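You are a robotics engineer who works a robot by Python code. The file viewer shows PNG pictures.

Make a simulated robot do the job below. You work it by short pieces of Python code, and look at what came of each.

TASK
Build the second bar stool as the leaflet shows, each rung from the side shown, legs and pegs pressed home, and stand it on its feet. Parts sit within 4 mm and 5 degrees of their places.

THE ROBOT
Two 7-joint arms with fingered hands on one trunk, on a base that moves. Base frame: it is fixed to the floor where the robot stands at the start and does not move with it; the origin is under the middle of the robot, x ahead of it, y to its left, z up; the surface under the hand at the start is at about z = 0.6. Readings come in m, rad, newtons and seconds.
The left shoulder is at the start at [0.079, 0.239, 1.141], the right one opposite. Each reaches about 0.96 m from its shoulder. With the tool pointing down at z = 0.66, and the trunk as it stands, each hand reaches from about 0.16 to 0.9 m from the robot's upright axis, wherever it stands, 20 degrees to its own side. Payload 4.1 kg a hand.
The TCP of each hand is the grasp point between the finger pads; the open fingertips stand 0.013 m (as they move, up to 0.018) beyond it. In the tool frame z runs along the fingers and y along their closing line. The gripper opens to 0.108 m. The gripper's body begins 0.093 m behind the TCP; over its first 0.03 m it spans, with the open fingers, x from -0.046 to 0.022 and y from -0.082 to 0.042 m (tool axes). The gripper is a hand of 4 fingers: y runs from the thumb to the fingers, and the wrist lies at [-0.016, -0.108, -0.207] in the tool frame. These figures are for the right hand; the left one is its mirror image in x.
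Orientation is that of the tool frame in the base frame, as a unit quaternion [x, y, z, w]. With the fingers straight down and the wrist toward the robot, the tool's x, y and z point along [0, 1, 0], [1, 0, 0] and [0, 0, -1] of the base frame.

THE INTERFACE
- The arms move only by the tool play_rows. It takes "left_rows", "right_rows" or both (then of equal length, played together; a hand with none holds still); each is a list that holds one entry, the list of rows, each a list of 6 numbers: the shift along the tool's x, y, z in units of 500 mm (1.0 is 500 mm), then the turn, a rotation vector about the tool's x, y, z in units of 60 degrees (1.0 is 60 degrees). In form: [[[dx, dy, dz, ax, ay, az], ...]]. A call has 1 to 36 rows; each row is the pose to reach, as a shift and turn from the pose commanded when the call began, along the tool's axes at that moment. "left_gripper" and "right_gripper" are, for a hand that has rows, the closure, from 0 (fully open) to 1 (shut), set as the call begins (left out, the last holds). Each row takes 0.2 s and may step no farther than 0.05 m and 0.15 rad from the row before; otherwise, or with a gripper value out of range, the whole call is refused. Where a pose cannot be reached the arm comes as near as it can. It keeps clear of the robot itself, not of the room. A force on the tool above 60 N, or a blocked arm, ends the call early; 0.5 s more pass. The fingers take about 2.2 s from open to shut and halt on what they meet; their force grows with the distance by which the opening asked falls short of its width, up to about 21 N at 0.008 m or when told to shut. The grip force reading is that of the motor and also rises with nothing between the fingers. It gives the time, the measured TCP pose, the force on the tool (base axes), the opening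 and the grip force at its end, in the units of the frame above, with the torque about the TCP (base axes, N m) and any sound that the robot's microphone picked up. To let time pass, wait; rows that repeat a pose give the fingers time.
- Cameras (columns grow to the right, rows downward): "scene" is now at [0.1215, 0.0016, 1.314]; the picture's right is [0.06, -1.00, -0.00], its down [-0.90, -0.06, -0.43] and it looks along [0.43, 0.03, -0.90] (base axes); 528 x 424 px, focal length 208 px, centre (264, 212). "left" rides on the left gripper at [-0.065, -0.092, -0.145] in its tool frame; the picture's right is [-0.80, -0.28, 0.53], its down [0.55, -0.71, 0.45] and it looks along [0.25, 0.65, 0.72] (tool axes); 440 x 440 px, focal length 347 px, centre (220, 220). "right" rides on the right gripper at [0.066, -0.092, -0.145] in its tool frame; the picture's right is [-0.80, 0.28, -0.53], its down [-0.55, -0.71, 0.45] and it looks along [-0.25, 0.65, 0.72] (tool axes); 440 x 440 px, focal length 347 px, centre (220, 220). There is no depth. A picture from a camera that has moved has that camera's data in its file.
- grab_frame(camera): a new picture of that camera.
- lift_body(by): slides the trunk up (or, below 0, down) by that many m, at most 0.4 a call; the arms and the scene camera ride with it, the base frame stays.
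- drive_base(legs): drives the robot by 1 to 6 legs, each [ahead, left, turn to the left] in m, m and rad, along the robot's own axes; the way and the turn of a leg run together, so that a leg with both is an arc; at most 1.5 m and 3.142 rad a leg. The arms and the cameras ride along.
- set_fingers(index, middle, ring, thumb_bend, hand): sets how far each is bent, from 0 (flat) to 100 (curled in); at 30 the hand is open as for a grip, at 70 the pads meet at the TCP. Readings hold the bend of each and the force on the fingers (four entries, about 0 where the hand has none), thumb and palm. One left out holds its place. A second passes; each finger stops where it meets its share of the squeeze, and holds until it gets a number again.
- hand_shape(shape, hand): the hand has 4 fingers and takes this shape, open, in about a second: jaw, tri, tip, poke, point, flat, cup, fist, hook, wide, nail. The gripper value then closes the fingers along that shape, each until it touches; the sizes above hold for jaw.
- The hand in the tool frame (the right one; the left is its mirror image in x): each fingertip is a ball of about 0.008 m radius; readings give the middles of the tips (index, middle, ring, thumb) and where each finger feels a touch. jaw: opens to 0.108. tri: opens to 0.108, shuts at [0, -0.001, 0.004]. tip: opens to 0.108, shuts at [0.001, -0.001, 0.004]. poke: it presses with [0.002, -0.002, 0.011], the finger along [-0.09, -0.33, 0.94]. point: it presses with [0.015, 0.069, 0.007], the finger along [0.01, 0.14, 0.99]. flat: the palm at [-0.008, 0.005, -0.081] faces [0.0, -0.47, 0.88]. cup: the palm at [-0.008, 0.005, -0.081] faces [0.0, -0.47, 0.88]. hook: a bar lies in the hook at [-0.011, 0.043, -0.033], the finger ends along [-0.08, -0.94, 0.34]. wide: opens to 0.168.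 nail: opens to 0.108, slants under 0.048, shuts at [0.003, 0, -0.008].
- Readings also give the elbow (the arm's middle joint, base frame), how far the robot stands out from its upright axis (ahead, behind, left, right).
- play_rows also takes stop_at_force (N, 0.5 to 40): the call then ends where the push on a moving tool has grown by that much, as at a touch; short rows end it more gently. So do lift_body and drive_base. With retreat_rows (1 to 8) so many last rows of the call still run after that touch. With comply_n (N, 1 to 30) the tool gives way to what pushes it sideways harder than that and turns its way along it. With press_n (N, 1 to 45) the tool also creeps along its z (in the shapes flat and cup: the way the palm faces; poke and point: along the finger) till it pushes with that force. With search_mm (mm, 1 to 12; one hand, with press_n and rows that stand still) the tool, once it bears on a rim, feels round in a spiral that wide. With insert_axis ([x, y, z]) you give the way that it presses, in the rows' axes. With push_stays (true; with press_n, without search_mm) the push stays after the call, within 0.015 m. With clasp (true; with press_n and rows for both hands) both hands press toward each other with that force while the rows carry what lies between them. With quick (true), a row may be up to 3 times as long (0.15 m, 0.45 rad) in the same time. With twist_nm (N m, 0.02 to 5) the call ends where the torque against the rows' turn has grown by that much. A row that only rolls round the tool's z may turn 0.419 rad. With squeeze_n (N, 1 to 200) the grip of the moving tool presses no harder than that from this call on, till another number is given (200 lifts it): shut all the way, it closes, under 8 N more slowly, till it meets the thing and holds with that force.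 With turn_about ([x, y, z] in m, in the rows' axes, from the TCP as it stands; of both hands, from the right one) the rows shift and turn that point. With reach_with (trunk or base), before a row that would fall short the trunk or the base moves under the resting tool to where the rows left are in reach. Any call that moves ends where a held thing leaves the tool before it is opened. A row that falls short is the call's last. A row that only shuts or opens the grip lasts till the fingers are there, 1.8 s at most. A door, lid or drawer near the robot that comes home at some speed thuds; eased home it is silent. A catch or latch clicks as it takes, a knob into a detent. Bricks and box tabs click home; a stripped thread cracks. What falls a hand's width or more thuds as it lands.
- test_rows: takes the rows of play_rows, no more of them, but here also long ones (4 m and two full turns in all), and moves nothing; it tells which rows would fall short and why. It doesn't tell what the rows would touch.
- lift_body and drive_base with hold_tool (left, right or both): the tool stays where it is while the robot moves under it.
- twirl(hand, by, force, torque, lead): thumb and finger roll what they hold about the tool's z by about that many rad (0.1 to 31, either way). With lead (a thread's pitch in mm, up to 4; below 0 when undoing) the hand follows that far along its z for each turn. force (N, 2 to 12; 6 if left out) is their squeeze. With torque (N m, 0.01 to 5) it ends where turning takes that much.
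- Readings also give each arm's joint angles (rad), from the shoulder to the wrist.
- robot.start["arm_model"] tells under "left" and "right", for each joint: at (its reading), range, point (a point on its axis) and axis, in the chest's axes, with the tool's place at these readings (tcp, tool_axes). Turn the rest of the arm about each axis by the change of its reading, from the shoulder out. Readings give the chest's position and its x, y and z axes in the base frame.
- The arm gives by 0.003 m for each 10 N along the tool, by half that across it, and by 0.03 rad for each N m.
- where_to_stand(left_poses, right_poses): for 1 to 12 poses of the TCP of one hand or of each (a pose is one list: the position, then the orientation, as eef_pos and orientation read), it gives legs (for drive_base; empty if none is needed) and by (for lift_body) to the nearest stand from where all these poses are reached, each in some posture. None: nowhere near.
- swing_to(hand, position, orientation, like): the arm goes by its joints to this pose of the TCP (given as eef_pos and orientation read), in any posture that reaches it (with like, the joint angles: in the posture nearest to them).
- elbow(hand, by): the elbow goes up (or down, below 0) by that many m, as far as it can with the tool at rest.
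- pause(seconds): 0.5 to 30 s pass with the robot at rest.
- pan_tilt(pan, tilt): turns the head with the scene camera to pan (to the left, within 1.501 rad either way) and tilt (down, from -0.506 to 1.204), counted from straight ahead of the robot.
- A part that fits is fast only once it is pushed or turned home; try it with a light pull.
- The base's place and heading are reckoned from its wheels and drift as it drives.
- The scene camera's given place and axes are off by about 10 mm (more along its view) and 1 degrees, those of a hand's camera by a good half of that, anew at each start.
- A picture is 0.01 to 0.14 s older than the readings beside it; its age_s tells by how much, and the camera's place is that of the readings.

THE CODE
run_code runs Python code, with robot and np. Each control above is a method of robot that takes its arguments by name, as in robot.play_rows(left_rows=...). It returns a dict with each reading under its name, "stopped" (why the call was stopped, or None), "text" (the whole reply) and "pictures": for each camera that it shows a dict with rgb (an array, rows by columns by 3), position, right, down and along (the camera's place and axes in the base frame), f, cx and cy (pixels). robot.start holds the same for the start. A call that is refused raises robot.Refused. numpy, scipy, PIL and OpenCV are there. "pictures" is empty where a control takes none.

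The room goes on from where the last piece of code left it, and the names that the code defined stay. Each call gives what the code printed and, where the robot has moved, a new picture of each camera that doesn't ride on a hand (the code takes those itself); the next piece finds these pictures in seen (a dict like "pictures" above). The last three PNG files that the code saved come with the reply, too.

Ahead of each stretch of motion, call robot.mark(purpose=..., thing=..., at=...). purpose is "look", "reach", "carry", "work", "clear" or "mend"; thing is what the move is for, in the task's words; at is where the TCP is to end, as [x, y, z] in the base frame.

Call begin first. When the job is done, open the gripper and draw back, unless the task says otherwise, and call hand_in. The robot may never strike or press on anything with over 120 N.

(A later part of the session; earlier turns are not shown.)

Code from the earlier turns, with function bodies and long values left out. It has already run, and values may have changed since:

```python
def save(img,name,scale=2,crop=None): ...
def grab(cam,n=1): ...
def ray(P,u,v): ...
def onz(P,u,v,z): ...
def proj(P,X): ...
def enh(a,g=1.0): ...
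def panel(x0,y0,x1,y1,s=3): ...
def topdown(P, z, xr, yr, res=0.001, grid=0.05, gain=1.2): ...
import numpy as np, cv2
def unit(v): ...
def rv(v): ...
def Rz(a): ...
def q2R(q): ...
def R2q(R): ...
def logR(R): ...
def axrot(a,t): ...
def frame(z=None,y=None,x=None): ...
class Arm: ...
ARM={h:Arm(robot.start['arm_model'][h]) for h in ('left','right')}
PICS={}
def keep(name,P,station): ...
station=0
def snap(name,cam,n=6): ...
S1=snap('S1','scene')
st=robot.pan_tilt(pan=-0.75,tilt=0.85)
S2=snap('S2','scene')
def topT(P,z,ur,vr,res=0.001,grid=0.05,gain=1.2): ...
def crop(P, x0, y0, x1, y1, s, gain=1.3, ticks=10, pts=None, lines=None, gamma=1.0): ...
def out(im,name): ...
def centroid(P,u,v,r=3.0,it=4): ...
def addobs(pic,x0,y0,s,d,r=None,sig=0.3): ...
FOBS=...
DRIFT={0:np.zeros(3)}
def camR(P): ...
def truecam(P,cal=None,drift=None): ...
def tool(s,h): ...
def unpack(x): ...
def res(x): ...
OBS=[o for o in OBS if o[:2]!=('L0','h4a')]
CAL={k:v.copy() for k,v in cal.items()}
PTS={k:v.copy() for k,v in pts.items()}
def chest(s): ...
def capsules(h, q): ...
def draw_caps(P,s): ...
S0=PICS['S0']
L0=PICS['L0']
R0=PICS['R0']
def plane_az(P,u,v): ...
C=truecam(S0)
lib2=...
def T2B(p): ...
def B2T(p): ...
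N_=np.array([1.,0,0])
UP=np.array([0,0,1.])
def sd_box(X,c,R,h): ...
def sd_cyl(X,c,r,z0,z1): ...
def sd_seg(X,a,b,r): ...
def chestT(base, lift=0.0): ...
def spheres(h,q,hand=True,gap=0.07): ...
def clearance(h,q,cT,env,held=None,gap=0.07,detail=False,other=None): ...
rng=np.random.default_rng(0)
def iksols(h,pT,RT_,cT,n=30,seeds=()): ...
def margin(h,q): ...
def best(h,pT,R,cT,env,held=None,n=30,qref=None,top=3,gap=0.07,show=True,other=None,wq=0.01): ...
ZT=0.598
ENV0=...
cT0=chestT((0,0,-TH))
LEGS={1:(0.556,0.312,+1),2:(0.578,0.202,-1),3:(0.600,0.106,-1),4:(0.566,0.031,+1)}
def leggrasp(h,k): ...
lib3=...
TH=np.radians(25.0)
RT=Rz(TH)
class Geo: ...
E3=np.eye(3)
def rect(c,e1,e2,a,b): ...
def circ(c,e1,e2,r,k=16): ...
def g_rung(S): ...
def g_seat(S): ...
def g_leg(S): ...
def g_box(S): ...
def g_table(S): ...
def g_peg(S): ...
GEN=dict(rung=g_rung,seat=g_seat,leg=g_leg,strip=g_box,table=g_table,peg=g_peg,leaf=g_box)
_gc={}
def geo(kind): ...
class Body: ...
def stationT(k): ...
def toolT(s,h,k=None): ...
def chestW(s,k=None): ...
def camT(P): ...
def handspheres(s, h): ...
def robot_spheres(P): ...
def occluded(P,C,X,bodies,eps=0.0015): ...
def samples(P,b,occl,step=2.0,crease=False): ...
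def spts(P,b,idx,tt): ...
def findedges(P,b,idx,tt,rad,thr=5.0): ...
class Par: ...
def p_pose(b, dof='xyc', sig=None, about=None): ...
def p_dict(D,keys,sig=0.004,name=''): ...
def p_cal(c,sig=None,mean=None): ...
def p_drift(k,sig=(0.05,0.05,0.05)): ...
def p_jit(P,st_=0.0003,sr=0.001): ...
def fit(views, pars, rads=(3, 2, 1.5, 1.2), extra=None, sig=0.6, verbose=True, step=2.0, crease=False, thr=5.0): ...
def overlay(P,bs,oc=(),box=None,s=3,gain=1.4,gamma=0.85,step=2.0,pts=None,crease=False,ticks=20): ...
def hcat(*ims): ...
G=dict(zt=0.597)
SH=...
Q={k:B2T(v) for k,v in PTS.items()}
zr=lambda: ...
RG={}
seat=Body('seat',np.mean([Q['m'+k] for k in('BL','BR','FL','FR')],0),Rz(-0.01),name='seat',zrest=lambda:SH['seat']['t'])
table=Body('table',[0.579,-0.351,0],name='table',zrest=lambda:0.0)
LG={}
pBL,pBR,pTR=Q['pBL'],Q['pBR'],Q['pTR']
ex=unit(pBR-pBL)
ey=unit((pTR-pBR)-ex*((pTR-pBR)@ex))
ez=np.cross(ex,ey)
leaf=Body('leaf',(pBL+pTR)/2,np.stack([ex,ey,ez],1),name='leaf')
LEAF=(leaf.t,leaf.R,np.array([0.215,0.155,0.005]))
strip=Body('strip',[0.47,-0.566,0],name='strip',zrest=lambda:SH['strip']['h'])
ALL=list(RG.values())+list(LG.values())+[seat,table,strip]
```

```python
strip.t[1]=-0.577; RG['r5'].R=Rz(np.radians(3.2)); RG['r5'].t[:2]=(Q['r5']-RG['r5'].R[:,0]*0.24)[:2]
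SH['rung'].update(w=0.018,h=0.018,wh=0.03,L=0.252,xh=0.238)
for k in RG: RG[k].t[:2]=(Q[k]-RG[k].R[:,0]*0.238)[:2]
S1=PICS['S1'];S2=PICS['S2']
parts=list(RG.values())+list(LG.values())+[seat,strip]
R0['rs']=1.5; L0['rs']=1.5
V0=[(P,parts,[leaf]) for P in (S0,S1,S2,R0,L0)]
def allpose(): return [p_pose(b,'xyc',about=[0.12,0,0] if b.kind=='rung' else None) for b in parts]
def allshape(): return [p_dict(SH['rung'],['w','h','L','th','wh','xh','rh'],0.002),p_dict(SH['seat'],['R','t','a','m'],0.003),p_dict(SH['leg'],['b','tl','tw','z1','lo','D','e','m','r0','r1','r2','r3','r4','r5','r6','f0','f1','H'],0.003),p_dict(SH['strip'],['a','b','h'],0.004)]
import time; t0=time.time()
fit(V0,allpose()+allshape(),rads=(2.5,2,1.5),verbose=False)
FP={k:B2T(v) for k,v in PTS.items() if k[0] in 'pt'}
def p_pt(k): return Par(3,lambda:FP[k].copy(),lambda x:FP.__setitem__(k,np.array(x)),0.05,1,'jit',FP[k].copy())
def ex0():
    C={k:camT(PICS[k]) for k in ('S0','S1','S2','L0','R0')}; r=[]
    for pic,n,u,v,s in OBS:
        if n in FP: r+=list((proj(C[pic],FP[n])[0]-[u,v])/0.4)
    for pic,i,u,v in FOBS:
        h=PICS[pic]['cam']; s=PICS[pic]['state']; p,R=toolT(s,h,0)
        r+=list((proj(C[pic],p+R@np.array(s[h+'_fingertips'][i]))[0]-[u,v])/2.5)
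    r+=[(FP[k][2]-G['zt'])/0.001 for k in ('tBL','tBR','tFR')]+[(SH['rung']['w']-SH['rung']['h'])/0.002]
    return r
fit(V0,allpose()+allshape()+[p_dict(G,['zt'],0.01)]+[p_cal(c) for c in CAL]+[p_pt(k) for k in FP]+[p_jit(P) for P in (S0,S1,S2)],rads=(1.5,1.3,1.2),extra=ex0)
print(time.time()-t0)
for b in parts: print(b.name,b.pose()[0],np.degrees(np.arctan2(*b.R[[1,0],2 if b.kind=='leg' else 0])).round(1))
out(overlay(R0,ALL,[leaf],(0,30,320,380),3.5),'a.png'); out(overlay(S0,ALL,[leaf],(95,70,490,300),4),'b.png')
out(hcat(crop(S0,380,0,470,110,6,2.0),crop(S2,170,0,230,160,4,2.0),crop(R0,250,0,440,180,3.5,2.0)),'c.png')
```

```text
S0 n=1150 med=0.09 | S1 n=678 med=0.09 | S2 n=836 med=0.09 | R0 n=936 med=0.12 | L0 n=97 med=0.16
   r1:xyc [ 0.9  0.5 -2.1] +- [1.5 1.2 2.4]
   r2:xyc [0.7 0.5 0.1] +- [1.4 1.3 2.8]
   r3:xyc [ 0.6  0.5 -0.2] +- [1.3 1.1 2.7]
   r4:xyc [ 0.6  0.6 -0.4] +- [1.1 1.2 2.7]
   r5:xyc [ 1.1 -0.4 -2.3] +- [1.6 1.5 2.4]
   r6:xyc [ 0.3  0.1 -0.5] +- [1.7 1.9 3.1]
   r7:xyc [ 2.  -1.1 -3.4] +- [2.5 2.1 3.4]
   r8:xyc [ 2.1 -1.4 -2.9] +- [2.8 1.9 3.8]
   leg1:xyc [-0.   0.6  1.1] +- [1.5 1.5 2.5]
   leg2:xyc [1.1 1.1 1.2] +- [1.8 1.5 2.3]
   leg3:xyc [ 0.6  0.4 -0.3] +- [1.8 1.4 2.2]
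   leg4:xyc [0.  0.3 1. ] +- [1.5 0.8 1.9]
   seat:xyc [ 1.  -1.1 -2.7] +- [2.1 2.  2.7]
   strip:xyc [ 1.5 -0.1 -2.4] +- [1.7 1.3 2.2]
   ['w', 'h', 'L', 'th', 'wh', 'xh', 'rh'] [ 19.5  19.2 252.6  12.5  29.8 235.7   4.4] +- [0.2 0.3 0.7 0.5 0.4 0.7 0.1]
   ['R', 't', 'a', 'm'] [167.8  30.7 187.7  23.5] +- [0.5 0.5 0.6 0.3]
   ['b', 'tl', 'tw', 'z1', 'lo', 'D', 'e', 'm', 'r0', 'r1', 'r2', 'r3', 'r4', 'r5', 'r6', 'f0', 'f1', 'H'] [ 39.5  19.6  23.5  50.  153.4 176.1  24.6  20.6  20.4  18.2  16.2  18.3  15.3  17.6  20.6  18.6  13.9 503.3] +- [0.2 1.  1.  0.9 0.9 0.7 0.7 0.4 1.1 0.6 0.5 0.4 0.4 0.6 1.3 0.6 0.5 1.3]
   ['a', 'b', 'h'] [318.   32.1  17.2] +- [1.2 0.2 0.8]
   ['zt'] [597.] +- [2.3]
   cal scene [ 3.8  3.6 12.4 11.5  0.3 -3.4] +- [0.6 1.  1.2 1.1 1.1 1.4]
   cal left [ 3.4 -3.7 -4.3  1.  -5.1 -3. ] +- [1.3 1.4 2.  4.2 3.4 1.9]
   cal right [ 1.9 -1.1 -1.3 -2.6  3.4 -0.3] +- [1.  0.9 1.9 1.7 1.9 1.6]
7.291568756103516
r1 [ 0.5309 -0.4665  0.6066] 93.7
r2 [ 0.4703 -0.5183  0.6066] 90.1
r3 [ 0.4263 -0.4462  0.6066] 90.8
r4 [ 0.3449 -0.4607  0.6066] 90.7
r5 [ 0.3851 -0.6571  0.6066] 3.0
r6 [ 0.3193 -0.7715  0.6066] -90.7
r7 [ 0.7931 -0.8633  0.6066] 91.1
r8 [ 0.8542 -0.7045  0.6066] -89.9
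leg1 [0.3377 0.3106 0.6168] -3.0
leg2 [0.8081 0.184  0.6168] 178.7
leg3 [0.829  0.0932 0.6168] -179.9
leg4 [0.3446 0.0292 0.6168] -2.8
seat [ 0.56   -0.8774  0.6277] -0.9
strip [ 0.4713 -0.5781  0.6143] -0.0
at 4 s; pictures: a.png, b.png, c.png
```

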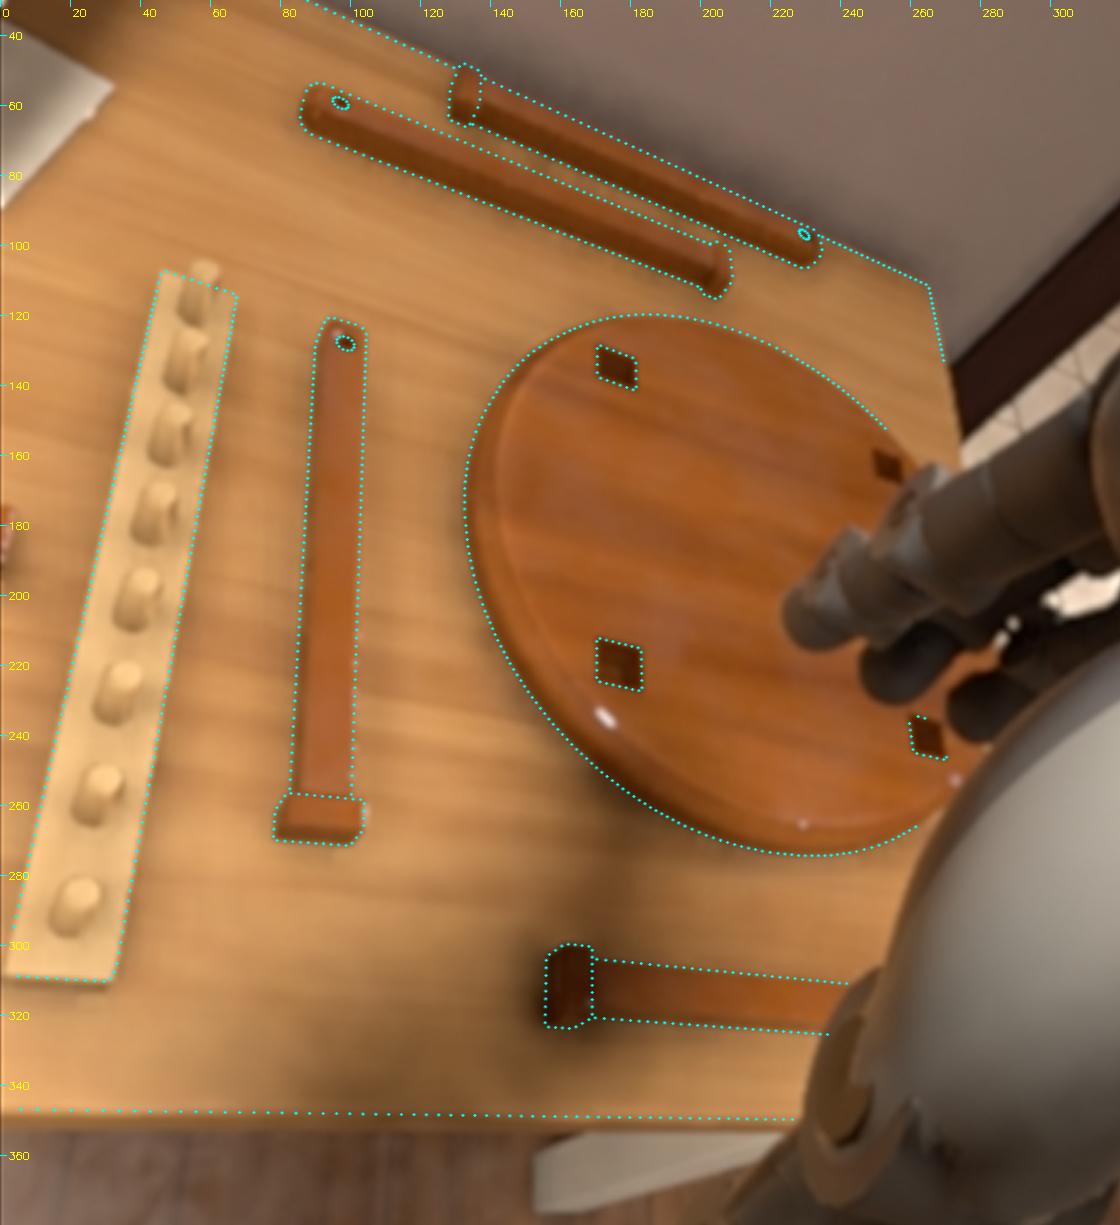

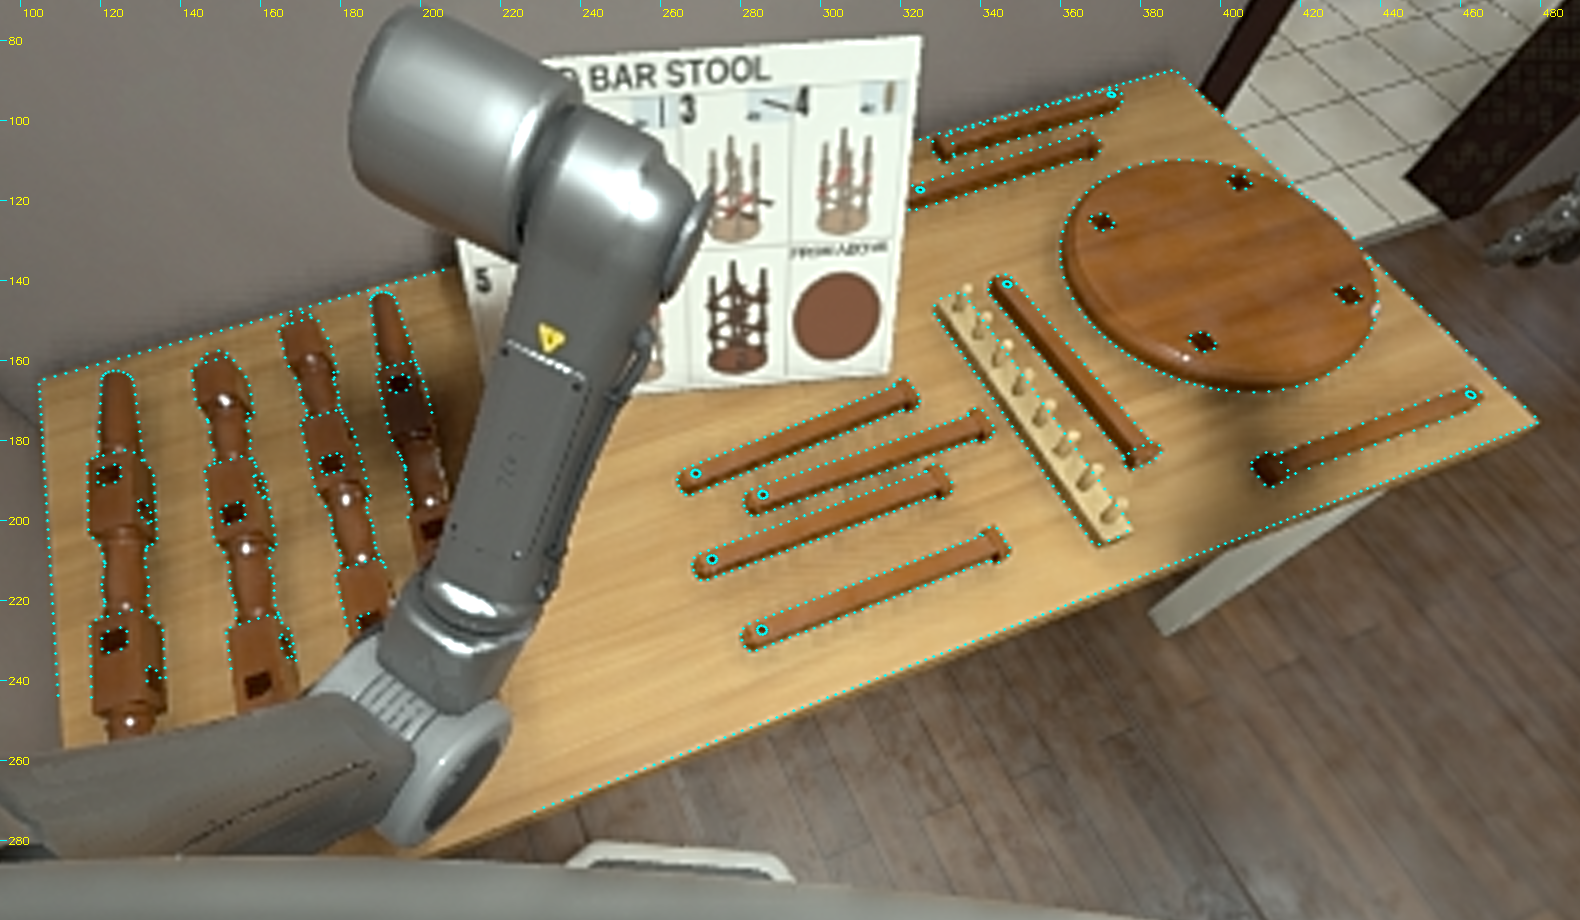

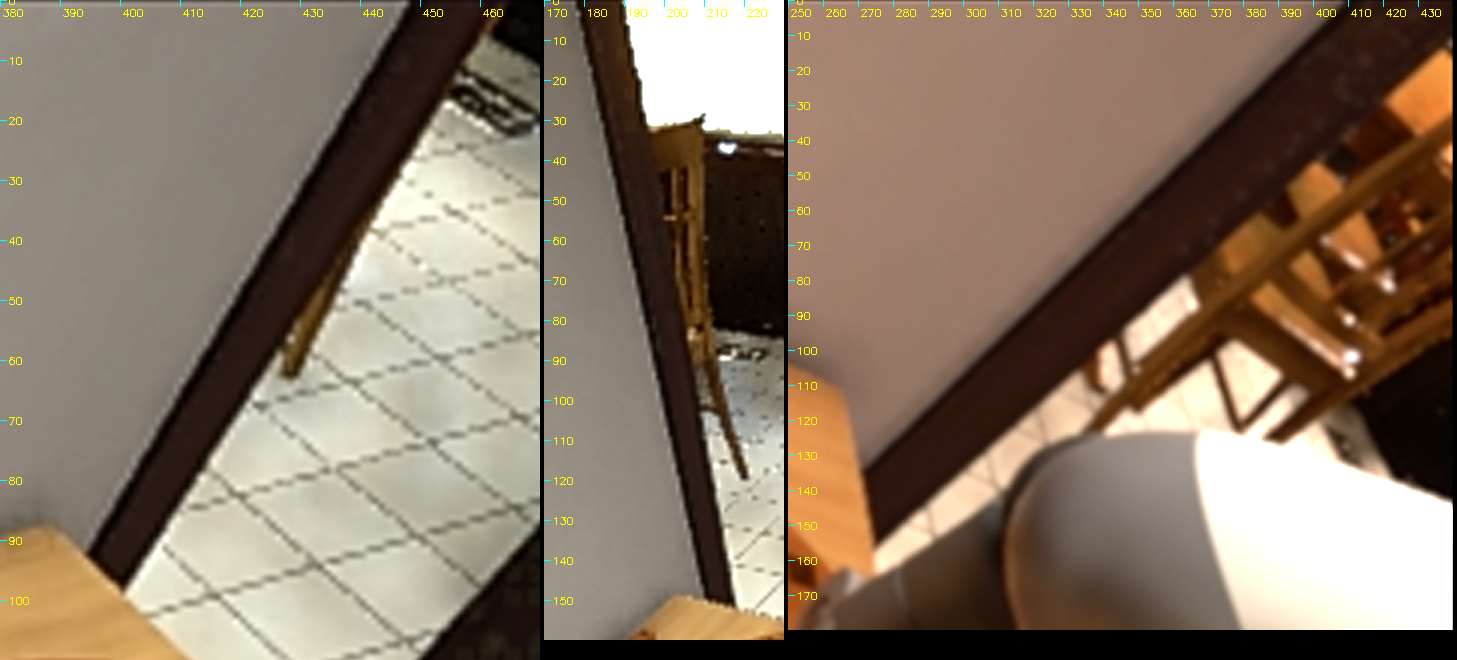

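```python
def vline(P,uvs):
    C=camT(P); return [(C['position'][:2],unit(ray(C,u,v)[:2])) for u,v in uvs]
def meet(Ls):
    A=np.array([[-d[1],d[0]] for o,d in Ls]); b=np.array([a@o for a,(o,d) in zip(A,Ls)]); x=np.linalg.lstsq(A,b,rcond=None)[0]; return x,A@x-b
print('door frame',meet(vline(S0,[(394.6,92),(421,46),(447.5,0.5)])+vline(S2,[(210.5,149),(178.5,1)])+vline(R0,[(271.5,135),(340,66),(405,0.5)])))
print('corner',meet(vline(S0,[(0,88),(100,171)])+vline(S1,[(323,2),(296,190)])))
C=camT(S2); print('post base',onz(C,255,143,0),onz(C,263,145,0), 'table leg',onz(C,276,237.5,0),onz(C,282,238,0)); C=camT(S0); print(onz(C,382,223.3,0),onz(C,386.3,228.8,0))
ZT=G['zt']
def mkenv(extra={}):
    E={'lwall':(lambda X:0.42-X[:,1],()),
      'bwall':(lambda X:np.where(X[:,1]>-1.40,WALL-X[:,0],np.hypot(np.maximum(WALL-X[:,0],0),X[:,1]+1.40)),()),
      'table':(lambda X:sd_box(X,np.array([0.579,-0.351,ZT-0.04]),np.eye(3),np.array([0.31,0.725,0.04])),('fing','held')),
      'leaf':(lambda X:sd_box(X,*LEAF),())}
    E.update(extra); return E
WALL=0.915
def runggrasp(h,b,xg=0.022,tilt=0.0,roll=0.0,dz=0.0):
    # index toward the tip; tilt leans the wrist back over the head; roll leans the wrist to the thumb side
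    p,R=b.pose(); sg=1 if h=='right' else -1; d=R[:,0]
    Q=frame(z=-UP,x=sg*d)@rv([0,sg*tilt,0])@rv([-roll,0,0])
    return p+d*xg+UP*dz,Q
p,Q_=runggrasp('right',RG['r7'],tilt=0.26,roll=0.1); print(p,Q_)
for base,lift in (((0.04,-0.68,-0.10),0),((0.04,-0.68,-0.10),-0.1),((0.04,-0.68,0.0),-0.1),((0.05,-0.68,0.0),-0.15)):
    print('BASE',base,lift); cT=chestT(base,lift)
    for h,k,roll in (('right','r7',0.0),('left','r8',0.12)):
        print(' ',h,k); best(h,*runggrasp(h,RG[k],xg=0.10,roll=roll,dz=0.004),cT,mkenv(),top=2,qref=np.array(st[h+'_joint angles']),wq=0.003,gap=0.035)
```

```text
door frame (array([ 0.8969, -1.1515]), array([ 0.0003, -0.002 , -0.0023,  0.0033,  0.0014,  0.0037, -0.0007, -0.0037]))
corner (array([0.9011, 0.4201]), array([-0.0039,  0.0046, -0.0029,  0.0022]))
post base [ 1.0429 -2.21    0.    ] [ 0.9356 -2.2045  0.    ] table leg [ 0.335  -1.0001  0.    ] [ 0.2906 -1.0131  0.    ]
[ 0.3396 -1.0034  0.    ] [ 0.2954 -1.0064  0.    ]
[ 0.7927 -0.8413  0.6066] [[-0.0185  0.9953  0.0949]
 [ 0.9662 -0.0066  0.2577]
 [ 0.2571  0.0965 -0.9616]]
BASE (0.04, -0.68, -0.1) 0
  right r7
   clr 0.072 bwall:fing margin 0.46 [ 0.79  0.06 -0.84  0.85  0.17 -0.88  0.85] elbow [ 0.38 -0.92  0.88]
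   clr 0.061 body:up margin 0.37 [ 0.75 -0.03 -0.6   0.81  0.03 -0.88  0.7 ] elbow [ 0.37 -0.89  0.87]
  left r8
   none
BASE (0.04, -0.68, -0.1) -0.1
  right r7
   clr 0.072 bwall:fing margin 0.60 [ 0.85  0.2  -0.88  1.19  0.29 -1.15  0.89] elbow [ 0.4  -0.96  0.8 ]
   clr 0.072 bwall:fing margin 0.64 [ 0.88  0.24 -0.96  1.2   0.34 -1.13  0.96] elbow [ 0.4  -0.98  0.82]
  left r8
   clr 0.013 bwall:fing margin 0.32 [ 1.03 -0.08 -0.81  0.58  0.04 -0.93  1.13] elbow [ 0.45 -0.6   0.85]
   clr 0.013 bwall:fing margin 0.40 [ 1.08 -0.01 -1.08  0.64  0.25 -0.94  1.25] elbow [ 0.46 -0.58  0.86]
BASE (0.04, -0.68, 0.0) -0.1
  right r7
   clr 0.072 bwall:fing margin 0.69 [ 0.76  0.29 -0.79  1.31  0.25 -1.21  0.89] elbow [ 0.4  -0.97  0.79]
   clr 0.072 bwall:fing margin 0.75 [ 0.8   0.35 -0.9   1.33  0.31 -1.18  0.98] elbow [ 0.41 -0.99  0.8 ]
  left r8
   clr 0.013 bwall:fing margin 0.20 [ 1.35 -0.2  -2.09  0.35  1.21 -0.64  1.4 ] elbow [ 0.44 -0.62  0.91]
   clr 0.013 bwall:fing margin 0.19 [ 1.37 -0.21 -2.19  0.35  1.31 -0.62  1.42] elbow [ 0.44 -0.62  0.92]
BASE (0.05, -0.68, 0.0) -0.15
  right r7
   clr 0.072 bwall:fing margin 0.70 [ 0.83  0.41 -0.89  1.47  0.37 -1.3   1.01] elbow [ 0.43 -1.01  0.77]
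   clr 0.072 bwall:fing margin 0.79 [ 0.95  0.53 -1.12  1.5   0.49 -1.22  1.19] elbow [ 0.46 -1.04  0.82]
  left r8
   clr 0.013 bwall:fing margin 0.32 [ 1.17 -0.08 -1.09  0.67  0.31 -1.    1.2 ] elbow [ 0.46 -0.57  0.84]
   clr 0.013 bwall:fing margin 0.42 [ 1.33  0.02 -1.58  0.77  0.68 -0.93  1.46] elbow [ 0.49 -0.55  0.88]
at 4 s; pictures: none, as the robot has not moved
```

```python
WALL=0.898
def handlines(P,h):
    C=camT(P); p,R=toolT(P['state'],h,P['station']); c,r=handspheres(P['state'],h); L=[]
    for cc,rr in zip(p+c@R.T,r):
        d=cc-C['position']; e1=unit(np.cross(d,[0.1,0.2,1])); e2=unit(np.cross(d,e1)); th=np.linspace(0,2*np.pi,20)[:,None]
        if d@C['along']>rr*1.5: L.append((proj(C,cc+rr*(np.cos(th)*e1+np.sin(th)*e2)),(0,255,0)))
    return L
def gridlines(P,h,x=0.0):
    C=camT(P); p,R=toolT(P['state'],h,P['station']); L=[]
    for y in np.arange(-0.08,0.0801,0.02): L.append((proj(C,p+np.array([[x,y,z] for z in (-0.14,0.02)])@R.T),(255,0,0) if abs(y)<1e-6 else (0,255,255)))
    for z in np.arange(-0.14,0.0201,0.02): L.append((proj(C,p+np.array([[x,y,z] for y in (-0.08,0.08)])@R.T),(255,0,0) if abs(z)<1e-6 else (0,255,255)))
    return L
out(hcat(crop(S2,250,95,330,185,9,1.6,gamma=0.8),crop(S2,250,95,330,185,9,1.6,gamma=0.8,lines=gridlines(S2,'right',0.009))),'a.png')
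out(hcat(crop(S0,455,95,528,190,9,2.0,gamma=0.8),crop(S0,455,95,528,190,9,2.0,gamma=0.8,lines=gridlines(S0,'right',0.009))),'b.png')
out(hcat(crop(R0,150,100,440,440,2.5,1.6,gamma=0.8,lines=handlines(R0,'right')),crop(R0,150,100,440,440,2.5,1.6,gamma=0.8,lines=gridlines(R0,'right',0.009))),'c.png')
```

```text
at 4 s; pictures: a.png, b.png, c.png
```

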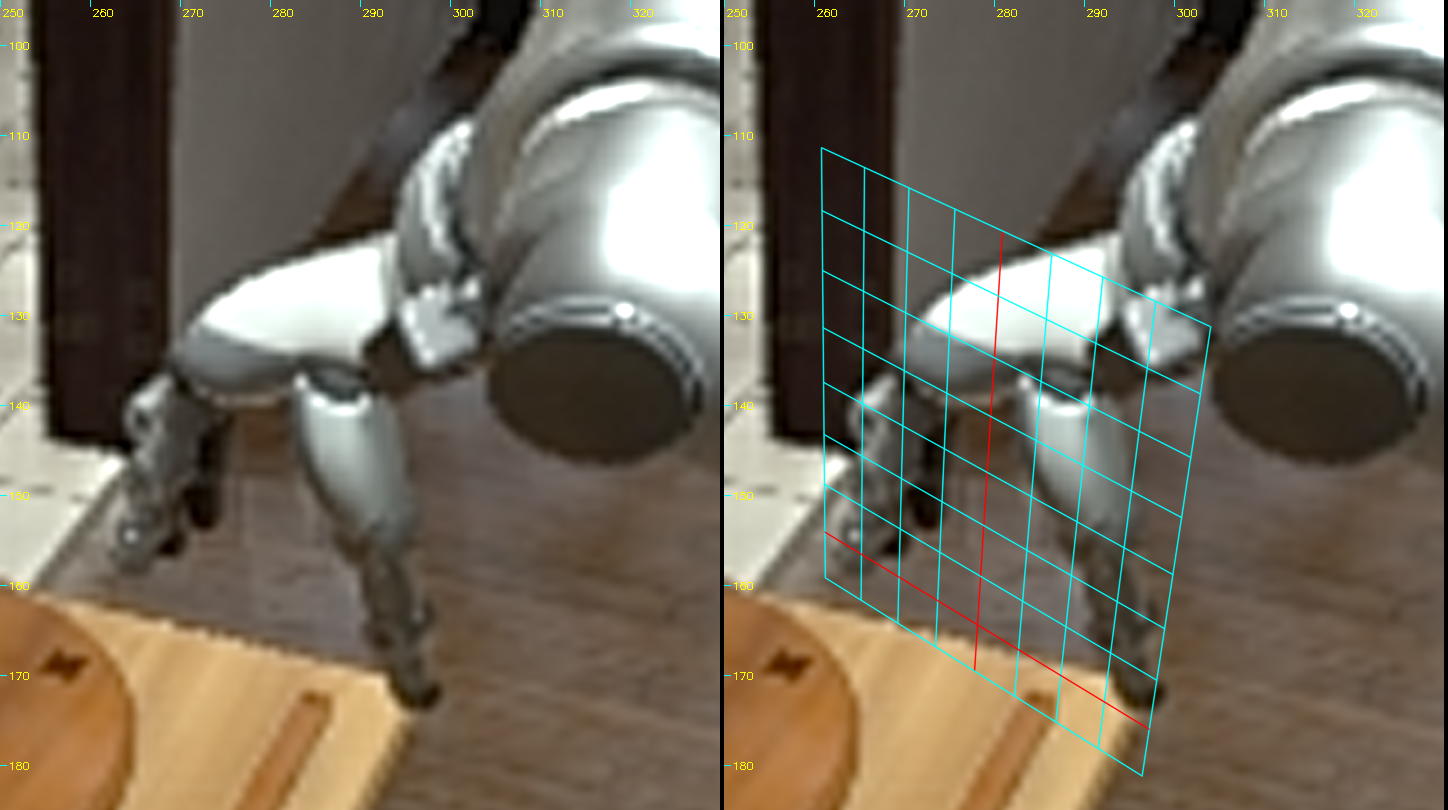

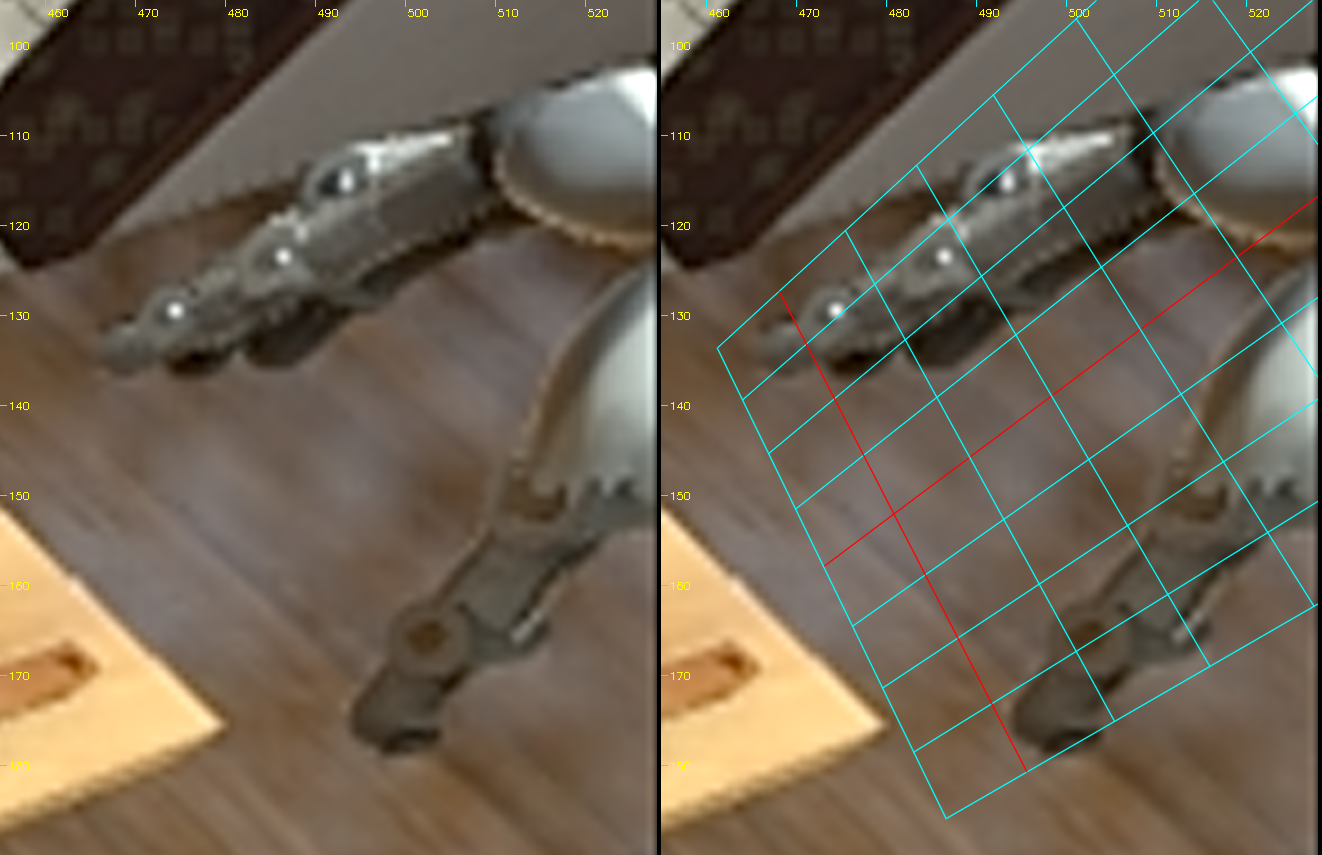

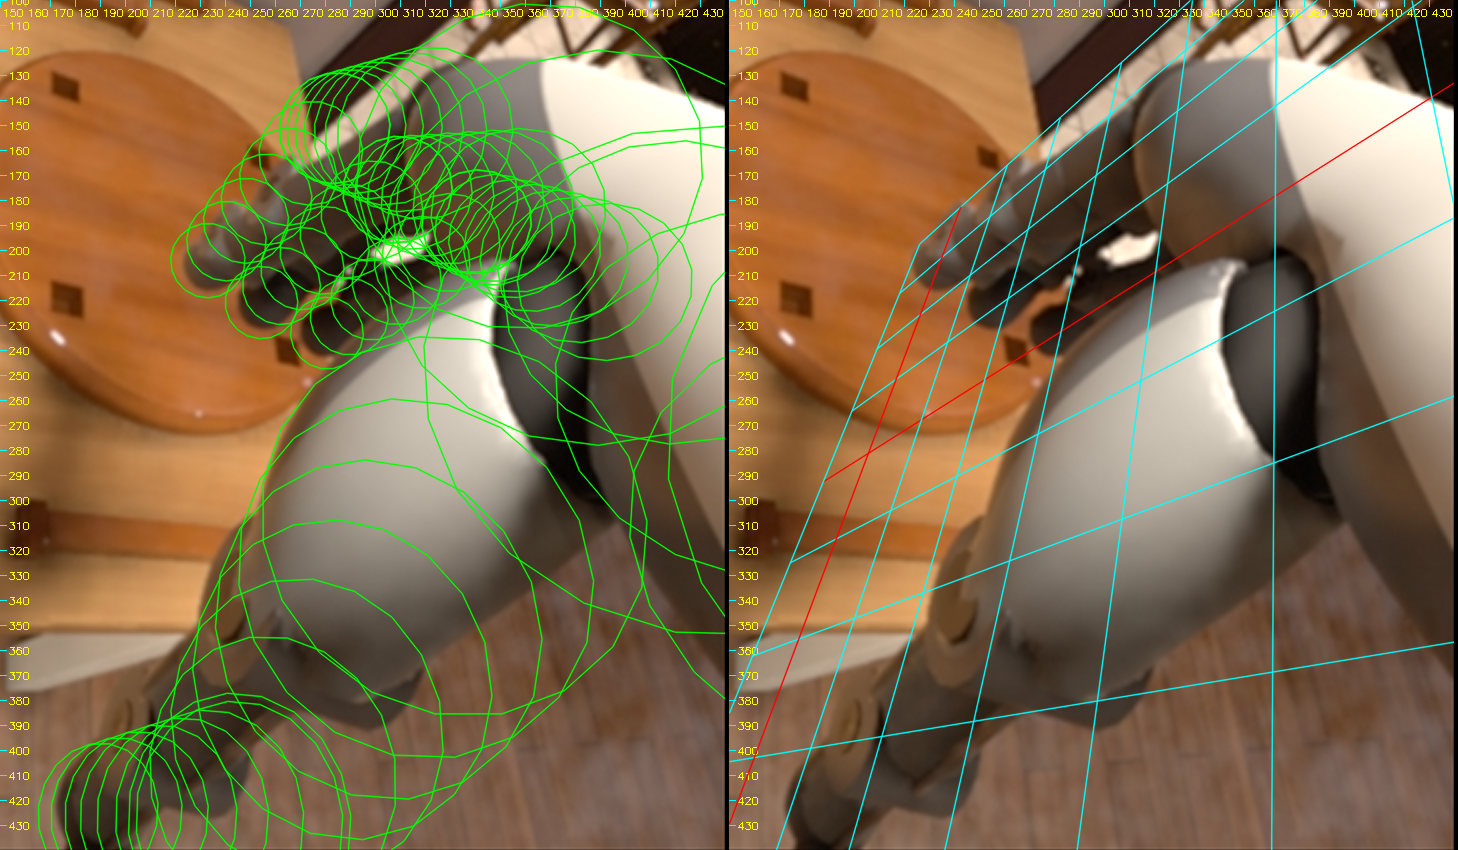

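```python
lib4 = r'''
def handspheres(s,h):
    sg=1 if h=='right' else -1; T=np.array(s[h+'_fingertips']); C=[];r=[]
    for i in range(3):
        k=np.array([sg*(0.013-0.022*i),0.031,-0.076]); tip=T[i]; d=np.linalg.norm(tip-k)
        n=unit(np.cross([1,0,0],tip-k)); n=n if n[1]>0 else -n
        m=(k+tip)/2+n*np.sqrt(max(0.0445**2-(d/2)**2,0.008**2))
        for a,b,r0,r1 in ((k,m,0.012,0.011),(m,tip,0.011,0.009)):
            for t in np.linspace(0,1,7): C.append(a+(b-a)*t); r.append(r0+(r1-r0)*t)
    k=np.array([sg*0.0,-0.028,-0.085]); tip=T[3]; d=np.linalg.norm(tip-k)
    n=unit(np.cross([1,0,0],tip-k)); n=n if n[1]<0 else -n
    m=(k+tip)/2+n*0.004
    for a,b,r0,r1 in ((k,m,0.021,0.013),(m,tip,0.012,0.010)):
        for t in np.linspace(0,1,7): C.append(a+(b-a)*t); r.append(r0+(r1-r0)*t)
    for x in (0.003,-0.03):
        for y,z in ((0.022,-0.088),(-0.005,-0.105),(-0.03,-0.115),(-0.05,-0.135)): C.append([sg*x,y,z]); r.append(0.022)
    return np.array(C),np.array(r)
LOG=[]
def upd(r,tag=''):
    global st
    st=r; LOG.append((tag,station,{k:v for k,v in r.items() if k!='pictures'})); return r
def baseT(s=None):
    s=st if s is None else s; x,y,a=s['robot x, y, heading']; t,R=stationT(station); p=t+R@np.array([x,y,0]); Q=R@Rz(a)
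    return np.array([p[0],p[1],np.arctan2(Q[1,0],Q[0,0])])
def cur(h): return toolT(st,h)
def qcur(h): return np.array(st[h+'_joint angles'])
def show(hs=('left','right'),full=False):
    print('t=%.1f stopped=%s base %s chest z %.3f'%(st['time'],st['stopped'],baseT().round(3),st['chest position'][2]), *[('| '+k+': '+str(v)) for k,v in st.items() if k not in KEYS0])
    for h in hs:
        p,R=cur(h); _,Q=stationT(station)
        print(' ',h,'p',p.round(4),'F',(Q@np.array(st[h+'_ft_force'])).round(1),'M',(Q@np.array(st[h+'_moment'])).round(2),'gap',st[h+'_finger_gap'],'grip',st[h+'_gripper_force'],'ff',st[h+'_finger forces'],'q',qcur(h).round(2))
        if full: print('     tips',st[h+'_fingertips'],'bend',st[h+'_bend'])
KEYS0=set(robot.start.keys())
def slerp(R0,R1,t): return R0@rv(logR(R0.T@R1)*t)
def dense(W,blend=0.4,n=40):
    # W: list of (p,R); corners rounded by quadratic blends
    def mix(a,b,t): return (a[0]+(b[0]-a[0])*t,slerp(a[1],b[1],t))
    def ln(a,b): return max(np.linalg.norm(a[0]-b[0]),np.linalg.norm(logR(a[1].T@b[1]))/3,1e-9)
    D=[W[0]]; a=W[0]
    for i in range(1,len(W)):
        if i<len(W)-1 and blend>0:
            l0,l1=ln(W[i-1],W[i]),ln(W[i],W[i+1]); r=blend*min(l0,l1)
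            p0=mix(W[i],W[i-1],r/l0); p1=mix(W[i],W[i+1],r/l1)
            D+=[mix(a,p0,t) for t in np.linspace(0,1,n)[1:]]
            D+=[mix(mix(p0,W[i],t),mix(W[i],p1,t),t) for t in np.linspace(0,1,n//2)[1:]]; a=p1
        else: D+=[mix(a,W[i],t) for t in np.linspace(0,1,n)[1:]]; a=W[i]
    return D
def cumcost(D,v,w): return np.r_[0,np.cumsum([max(np.linalg.norm(a[0]-b[0])/v,np.linalg.norm(logR(a[1].T@b[1]))/w) for a,b in zip(D[:-1],D[1:])])]
def profile(n):
    k=np.arange(n); s=np.minimum(1,np.minimum((k+1)/2.5,(n-k)/3.0)); return np.cumsum(s)/s.sum(),s.sum()
def plan(paths,v=0.044,w=0.135,blend=0.4,start=None,nmin=1):
    D={h:dense([cur(h) if start is None else start[h]]+list(W),blend) for h,W in paths.items()}; Cc={h:cumcost(D[h],v,w) for h in D}
    tot=max(c[-1] for c in Cc.values()); n=nmin
    while profile(n)[1]<tot: n+=1
    f=profile(n)[0]; Rw={}
    for h in D:
        Rw[h]=[]
        for s in f*Cc[h][-1]:
            i=min(max(np.searchsorted(Cc[h],s)-1,0),len(D[h])-2); t=np.clip((s-Cc[h][i])/max(Cc[h][i+1]-Cc[h][i],1e-12),0,1)
            Rw[h].append((D[h][i][0]+(D[h][i+1][0]-D[h][i][0])*t,slerp(D[h][i][1],D[h][i+1][1],t)))
    return Rw
def torows(h,poses,ref=None):
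    p0,R0=cur(h) if ref is None else ref
    return [[float(x) for x in np.r_[R0.T@(p-p0)/0.5,logR(R0.T@R)/np.radians(60)]] for p,R in poses]
def predict(Rw,env,held={},cT=None,q0=None,gap=0.07,quiet=False):
    cT=chestW(st) if cT is None else cT; Qs={}
    for h in ARM:
        q=qcur(h) if q0 is None or h not in q0 else q0[h]; Qs[h]=[]
        for p,R in Rw.get(h,[]):
            q,e,a=ARM[h].ik(cT[1].T@(p-cT[0]),cT[1].T@R,q,iters=30,margin=0.01); Qs[h].append((q,e,a))
        if not Qs[h]: Qs[h]=[(q,0,0)]
    for h in Rw:
        o='left' if h=='right' else 'right'; worst={}
        for i,(q,e,a) in enumerate(Qs[h]):
            C,r,_=spheres(o,Qs[o][min(i,len(Qs[o])-1)][0],gap=gap)
            if o in held:
                p,R,_,_=ARM[o].fk(Qs[o][min(i,len(Qs[o])-1)][0]); C=np.vstack([C,p+held[o][0]@R.T]); r=np.r_[r,held[o][1]]
            for k,(d,nm) in clearance(h,q,cT,env,held.get(h),gap,True,(C,r)).items():
                if k not in worst or d<worst[k][0]: worst[k]=(d,nm,i)
        if not quiet: print(' ',h,'rows',len(Qs[h]),'err %.3f/%.2f'%(max(x[1] for x in Qs[h]),max(x[2] for x in Qs[h])),'margin %.2f'%min(margin(h,x[0]) for x in Qs[h]),'qend',Qs[h][-1][0].round(2),
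              ' '.join('%s:%s@%d=%.3f'%(k,v[1],v[2],v[0]) for k,v in worst.items() if v[0]<0.08))
    return {h:Qs[h][-1][0] for h in Qs}
def test(Rw):
    t=robot.test_rows(**{h+'_rows':[torows(h,Rw[h][:36])] for h in Rw}); txt='\n'.join(l for l in t['text'].split('\n') if 'fingertips' not in l); print('  test:',txt); return 'every row is in reach' in txt
def play(Rw,grip={},tag='',hold=0,**kw):
    n=len(next(iter(Rw.values()))); k=int(np.ceil((n+hold)/36)); m=int(np.ceil((n+hold)/k)); ref={h:cur(h) for h in Rw}
    Rw={h:list(Rw[h])+[Rw[h][-1]]*hold for h in Rw}
    for j in range(k):
        a={h+'_rows':[torows(h,Rw[h][j*m:(j+1)*m],ref[h])] for h in Rw}
        if j==0: a.update({h+'_gripper':float(g) for h,g in grip.items()})
        upd(robot.play_rows(**a,**kw),tag)
        if st['stopped']: break
        ref={h:Rw[h][min((j+1)*m,len(Rw[h]))-1] for h in Rw}
    return st
def T2O(p):
    t,R=stationT(station); return [round(float(x),3) for x in R.T@(np.asarray(p)-t)]
def mark(purpose,thing,at): robot.mark(purpose=purpose,thing=thing,at=T2O(at))
def twist(b0,b1):
    d=(Rz(-b0[2])@np.r_[b1[0]-b0[0],b1[1]-b0[1],0]); th=b1[2]-b0[2]
    d=Rz(-th/2)@d/np.sinc(th/2/np.pi); return [float(d[0]),float(d[1]),float(th)]
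def arc(b0,leg,t):
    th=leg[2]*t; d=Rz(b0[2]+th/2)@np.r_[leg[0],leg[1],0]*t*np.sinc(th/2/np.pi); return np.array([b0[0]+d[0],b0[1]+d[1],b0[2]+th])
def checkdrive(goals,env,held={},q=None,lift=None):
    b=baseT(); legs=[]; worst={}; lift=st['chest position'][2]-1.1388 if lift is None else lift
    for g in goals:
        leg=twist(b,g); legs.append(leg)
        for t in np.linspace(0,1,15):
            bb=arc(b,leg,t)
            for h in ARM:
                for k,(d,nm) in clearance(h,qcur(h) if q is None else q[h],chestT(bb,lift),env,held.get(h),0.108,True).items():
                    if k!='body' and ((h,k) not in worst or d<worst[h,k][0]): worst[h,k]=(d,nm,t)
            for k,d in (('tleg',min(np.hypot(max(0.29-bb[0],0),max(bb[1]+1.0,-1.05-bb[1],0)),np.hypot(0.29-bb[0],0.295-bb[1]))-0.32),('edge',0.269-bb[0]-0.19),('wall',0.42-bb[1]-0.32)):
                if ('base',k) not in worst or d<worst['base',k][0]: worst['base',k]=(d,'',t)
        b=np.array(g)
    print('legs',np.round(legs,3).tolist(),' '.join('%s/%s:%s@%.1f=%.3f'%(*k,v[1],v[2],v[0]) for k,v in worst.items() if v[0]<0.1)); return legs
def drive(legs,**kw):
    global station
    r=robot.drive_base(legs=legs,**kw); DRIFT[station+1]=DRIFT[station].copy(); station+=1; return upd(r,'drive')
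def snap(name,cam,n=5):
    P=grab(cam,n); P['cam']=cam; P['name']=name; P['station']=station; P['state']={k:v for k,v in st.items() if k not in('pictures','text')}
    if cam!='scene': P['rs']=1.5
    PICS[name]=P; return P
def p_base(sig=(0.03,0.03,0.03)):
    # the station's drift, turned about the robot's own axis
    k=station; d0=DRIFT[k].copy(); x,y,_=st['robot x, y, heading']; c=np.array([x,y,0]); c0=Rz(d0[2])@c; cu=np.zeros(3)
    def put(v):
        cu[:]=v; a=d0[2]+v[2]; t=np.r_[d0[:2],0]+c0-Rz(a)@c+RT@np.r_[v[:2],0]; DRIFT[k]=np.array([t[0],t[1],a])
    return Par(3,lambda:cu.copy(),put,np.array(sig),1,'base',np.zeros(3))
def localize(P,bodies,occl=(),coarse=True,span=0.03,aspan=0.03):
    if coarse:
        C=camT(P); X=[];Tg=[]
        for b in bodies:
            idx,tt=samples(P,b,list(bodies)+list(occl),3.0)
            if len(idx): x=spts(P,b,idx,tt); X.append(x); Tg.append(spts(P,b,idx,tt+0.02)-x)
        X=np.vstack(X); Tg=np.vstack(Tg); tg=proj(C,X+Tg)-proj(C,X); tg/=np.linalg.norm(tg,axis=1)[:,None]
        f=cv2.GaussianBlur(P['rgbf'],(0,0),0.7); gx=cv2.Sobel(f,cv2.CV_32F,1,0)/8; gy=cv2.Sobel(f,cv2.CV_32F,0,1)/8
        b0=np.r_[baseT()[:2],0]; bst=(-1,); H,W=f.shape[:2]
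        for a in np.arange(-aspan,aspan+1e-6,0.005):
            Xa=(X-b0)@Rz(a)+b0
            for du in np.arange(-span,span+1e-6,0.003):
                for dv in np.arange(-span,span+1e-6,0.003):
                    uv=proj(C,Xa-Rz(-a)@np.array([du,dv,0])).astype(int); ui=np.clip(uv[:,0],0,W-1); vi=np.clip(uv[:,1],0,H-1)
                    s=np.minimum(np.linalg.norm(-gx[vi,ui]*tg[:,1:2]+gy[vi,ui]*tg[:,0:1],axis=1),25).mean()
                    if s>bst[0]: bst=(s,du,dv,a)
        print('coarse',np.round(bst,4)); p_base().put(np.array(bst[1:]))
    fit([(P,bodies,occl)],[p_base()],rads=(2,1.5,1.2))
    print('base now',baseT())
'''
open('lib4.py','w').write(lib4); exec(lib4)
for P in PICS.values(): P.pop('_sph',None)
print(baseT())
legs=checkdrive([(0.045,-0.68,0.0)],mkenv())
cT=chestT((0.045,-0.68,0),-0.11)
def pre(g,d): return (g[0]+UP*d,g[1])
def gr(h,b,xg,lead,roll=0.0,dz=0.0,tilt=0.0):
    p,R=b.pose(); sg=1 if h=='right' else -1; d=R[:,0]
    return p+d*xg+UP*dz,frame(z=-UP,x=sg*d*lead)@rv([0,sg*tilt,0])@rv([roll,0,0])
g7=gr('left',RG['r7'],0.11,-1,dz=0.011); g8=gr('right',RG['r8'],0.115,-1,roll=0.35,dz=0.02); print(g7,g8,sep='\n')
start={}
for h in ARM:
    p,R,_,_=ARM[h].fk(qcur(h)); start[h]=(cT[0]+cT[1]@p,cT[1]@R)
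Rw=plan({'left':[pre(g7,0.10),g7]},start=start); q1=predict(Rw,mkenv(),cT=cT,gap=0.05)
Rw=plan({'right':[pre(g8,0.10),g8]},start=start); q2=predict(Rw,mkenv(),cT=cT,gap=0.05)
```

```text
[ 0.0012  0.0005 -0.4343]
legs [[0.191, -0.66, 0.434]] left/leaf:fing@0.9=0.057 base/tleg:@1.0=0.083 base/edge:@1.0=0.034 base/wall:@0.0=0.099
(array([ 0.791 , -0.7533,  0.6176]), array([[-0.0192,  0.9998,  0.    ],
       [ 0.9998,  0.0192,  0.    ],
       [ 0.    ,  0.    , -1.    ]]))
(array([ 0.8545, -0.8195,  0.6266]), array([[-0.0023,  0.9394, -0.3429],
       [ 1.    ,  0.0021, -0.0008],
       [ 0.    , -0.3429, -0.9394]]))
  left rows 10 err 0.000/0.00 margin 0.04 qend [ 0.82 -0.21 -0.43  0.95 -0.2  -1.22  0.78] bwall:fing@7=0.051 table:up@0=0.039 leaf:fing@0=0.061 body:up@3=0.047
  right rows 15 err 0.000/0.00 margin 0.22 qend [ 1.17  0.25 -0.89  0.62  0.89 -1.19  0.54] bwall:palm@14=-0.031
at 4 s; pictures: none, as the robot has not moved
```

```python
mark('reach','the two rungs behind the seat',g7[0])
drive(legs); show()
upd(robot.pan_tilt(pan=0.0,tilt=0.95))
upd(robot.lift_body(by=-0.11)); show()
S3=snap('S3','scene')
localize(S3,parts,[leaf])
out(overlay(S3,parts+[table],[leaf],None,2.5),'a.png')
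```

```text
t=8.3 stopped=None base [ 0.042 -0.698 -0.002] chest z 1.138
  left p [ 0.5797 -0.6126  0.8654] F [ 0.1 -0.2  0.1] M [ 0.02 -0.03 -0.01] gap 0.1075 grip 0.1 ff [0.1, 0.0, 0.0, 0.1, 0.0, 0.1] q [ 0.41 -0.1  -0.42  2.18 -0.27 -2.    0.39]
  right p [ 0.5331 -1.191   0.9311] F [-0.2  0.1  1.4] M [ 0.03 -0.01  0.  ] gap 0.1078 grip 0.0 ff [0.0, 0.0, 0.0, 0.1, 0.0, 0.0] q [-0.1   1.24  0.24  2.3   1.05 -1.35  0.6 ]
t=11.7 stopped=None base [ 0.042 -0.698 -0.002] chest z 1.029
  left p [ 0.5782 -0.6124  0.7559] F [-0.4 -0.6 -0.2] M [-0.   -0.01  0.  ] gap 0.1075 grip 0.1 ff [0.0, 0.0, 0.0, 0.0, 0.0, 0.0] q [ 0.41 -0.11 -0.42  2.18 -0.27 -2.    0.39]
  right p [ 0.5307 -1.19    0.8242] F [ 0.5 -0.5  0. ] M [ 0.01 -0.03 -0.03] gap 0.1078 grip 0.0 ff [0.1, 0.1, 0.0, 0.1, 0.0, 0.0] q [-0.1   1.24  0.24  2.3   1.05 -1.35  0.6 ]
coarse [15.9406 -0.003  -0.009   0.005 ]
S3 n=1108 med=0.17
   base [ 0.2  1.1 -1.3] +- [0.1 0.2 0.3]
base now [ 0.0391 -0.7064  0.0013]
at 12 s; pictures: scene, a.png
```

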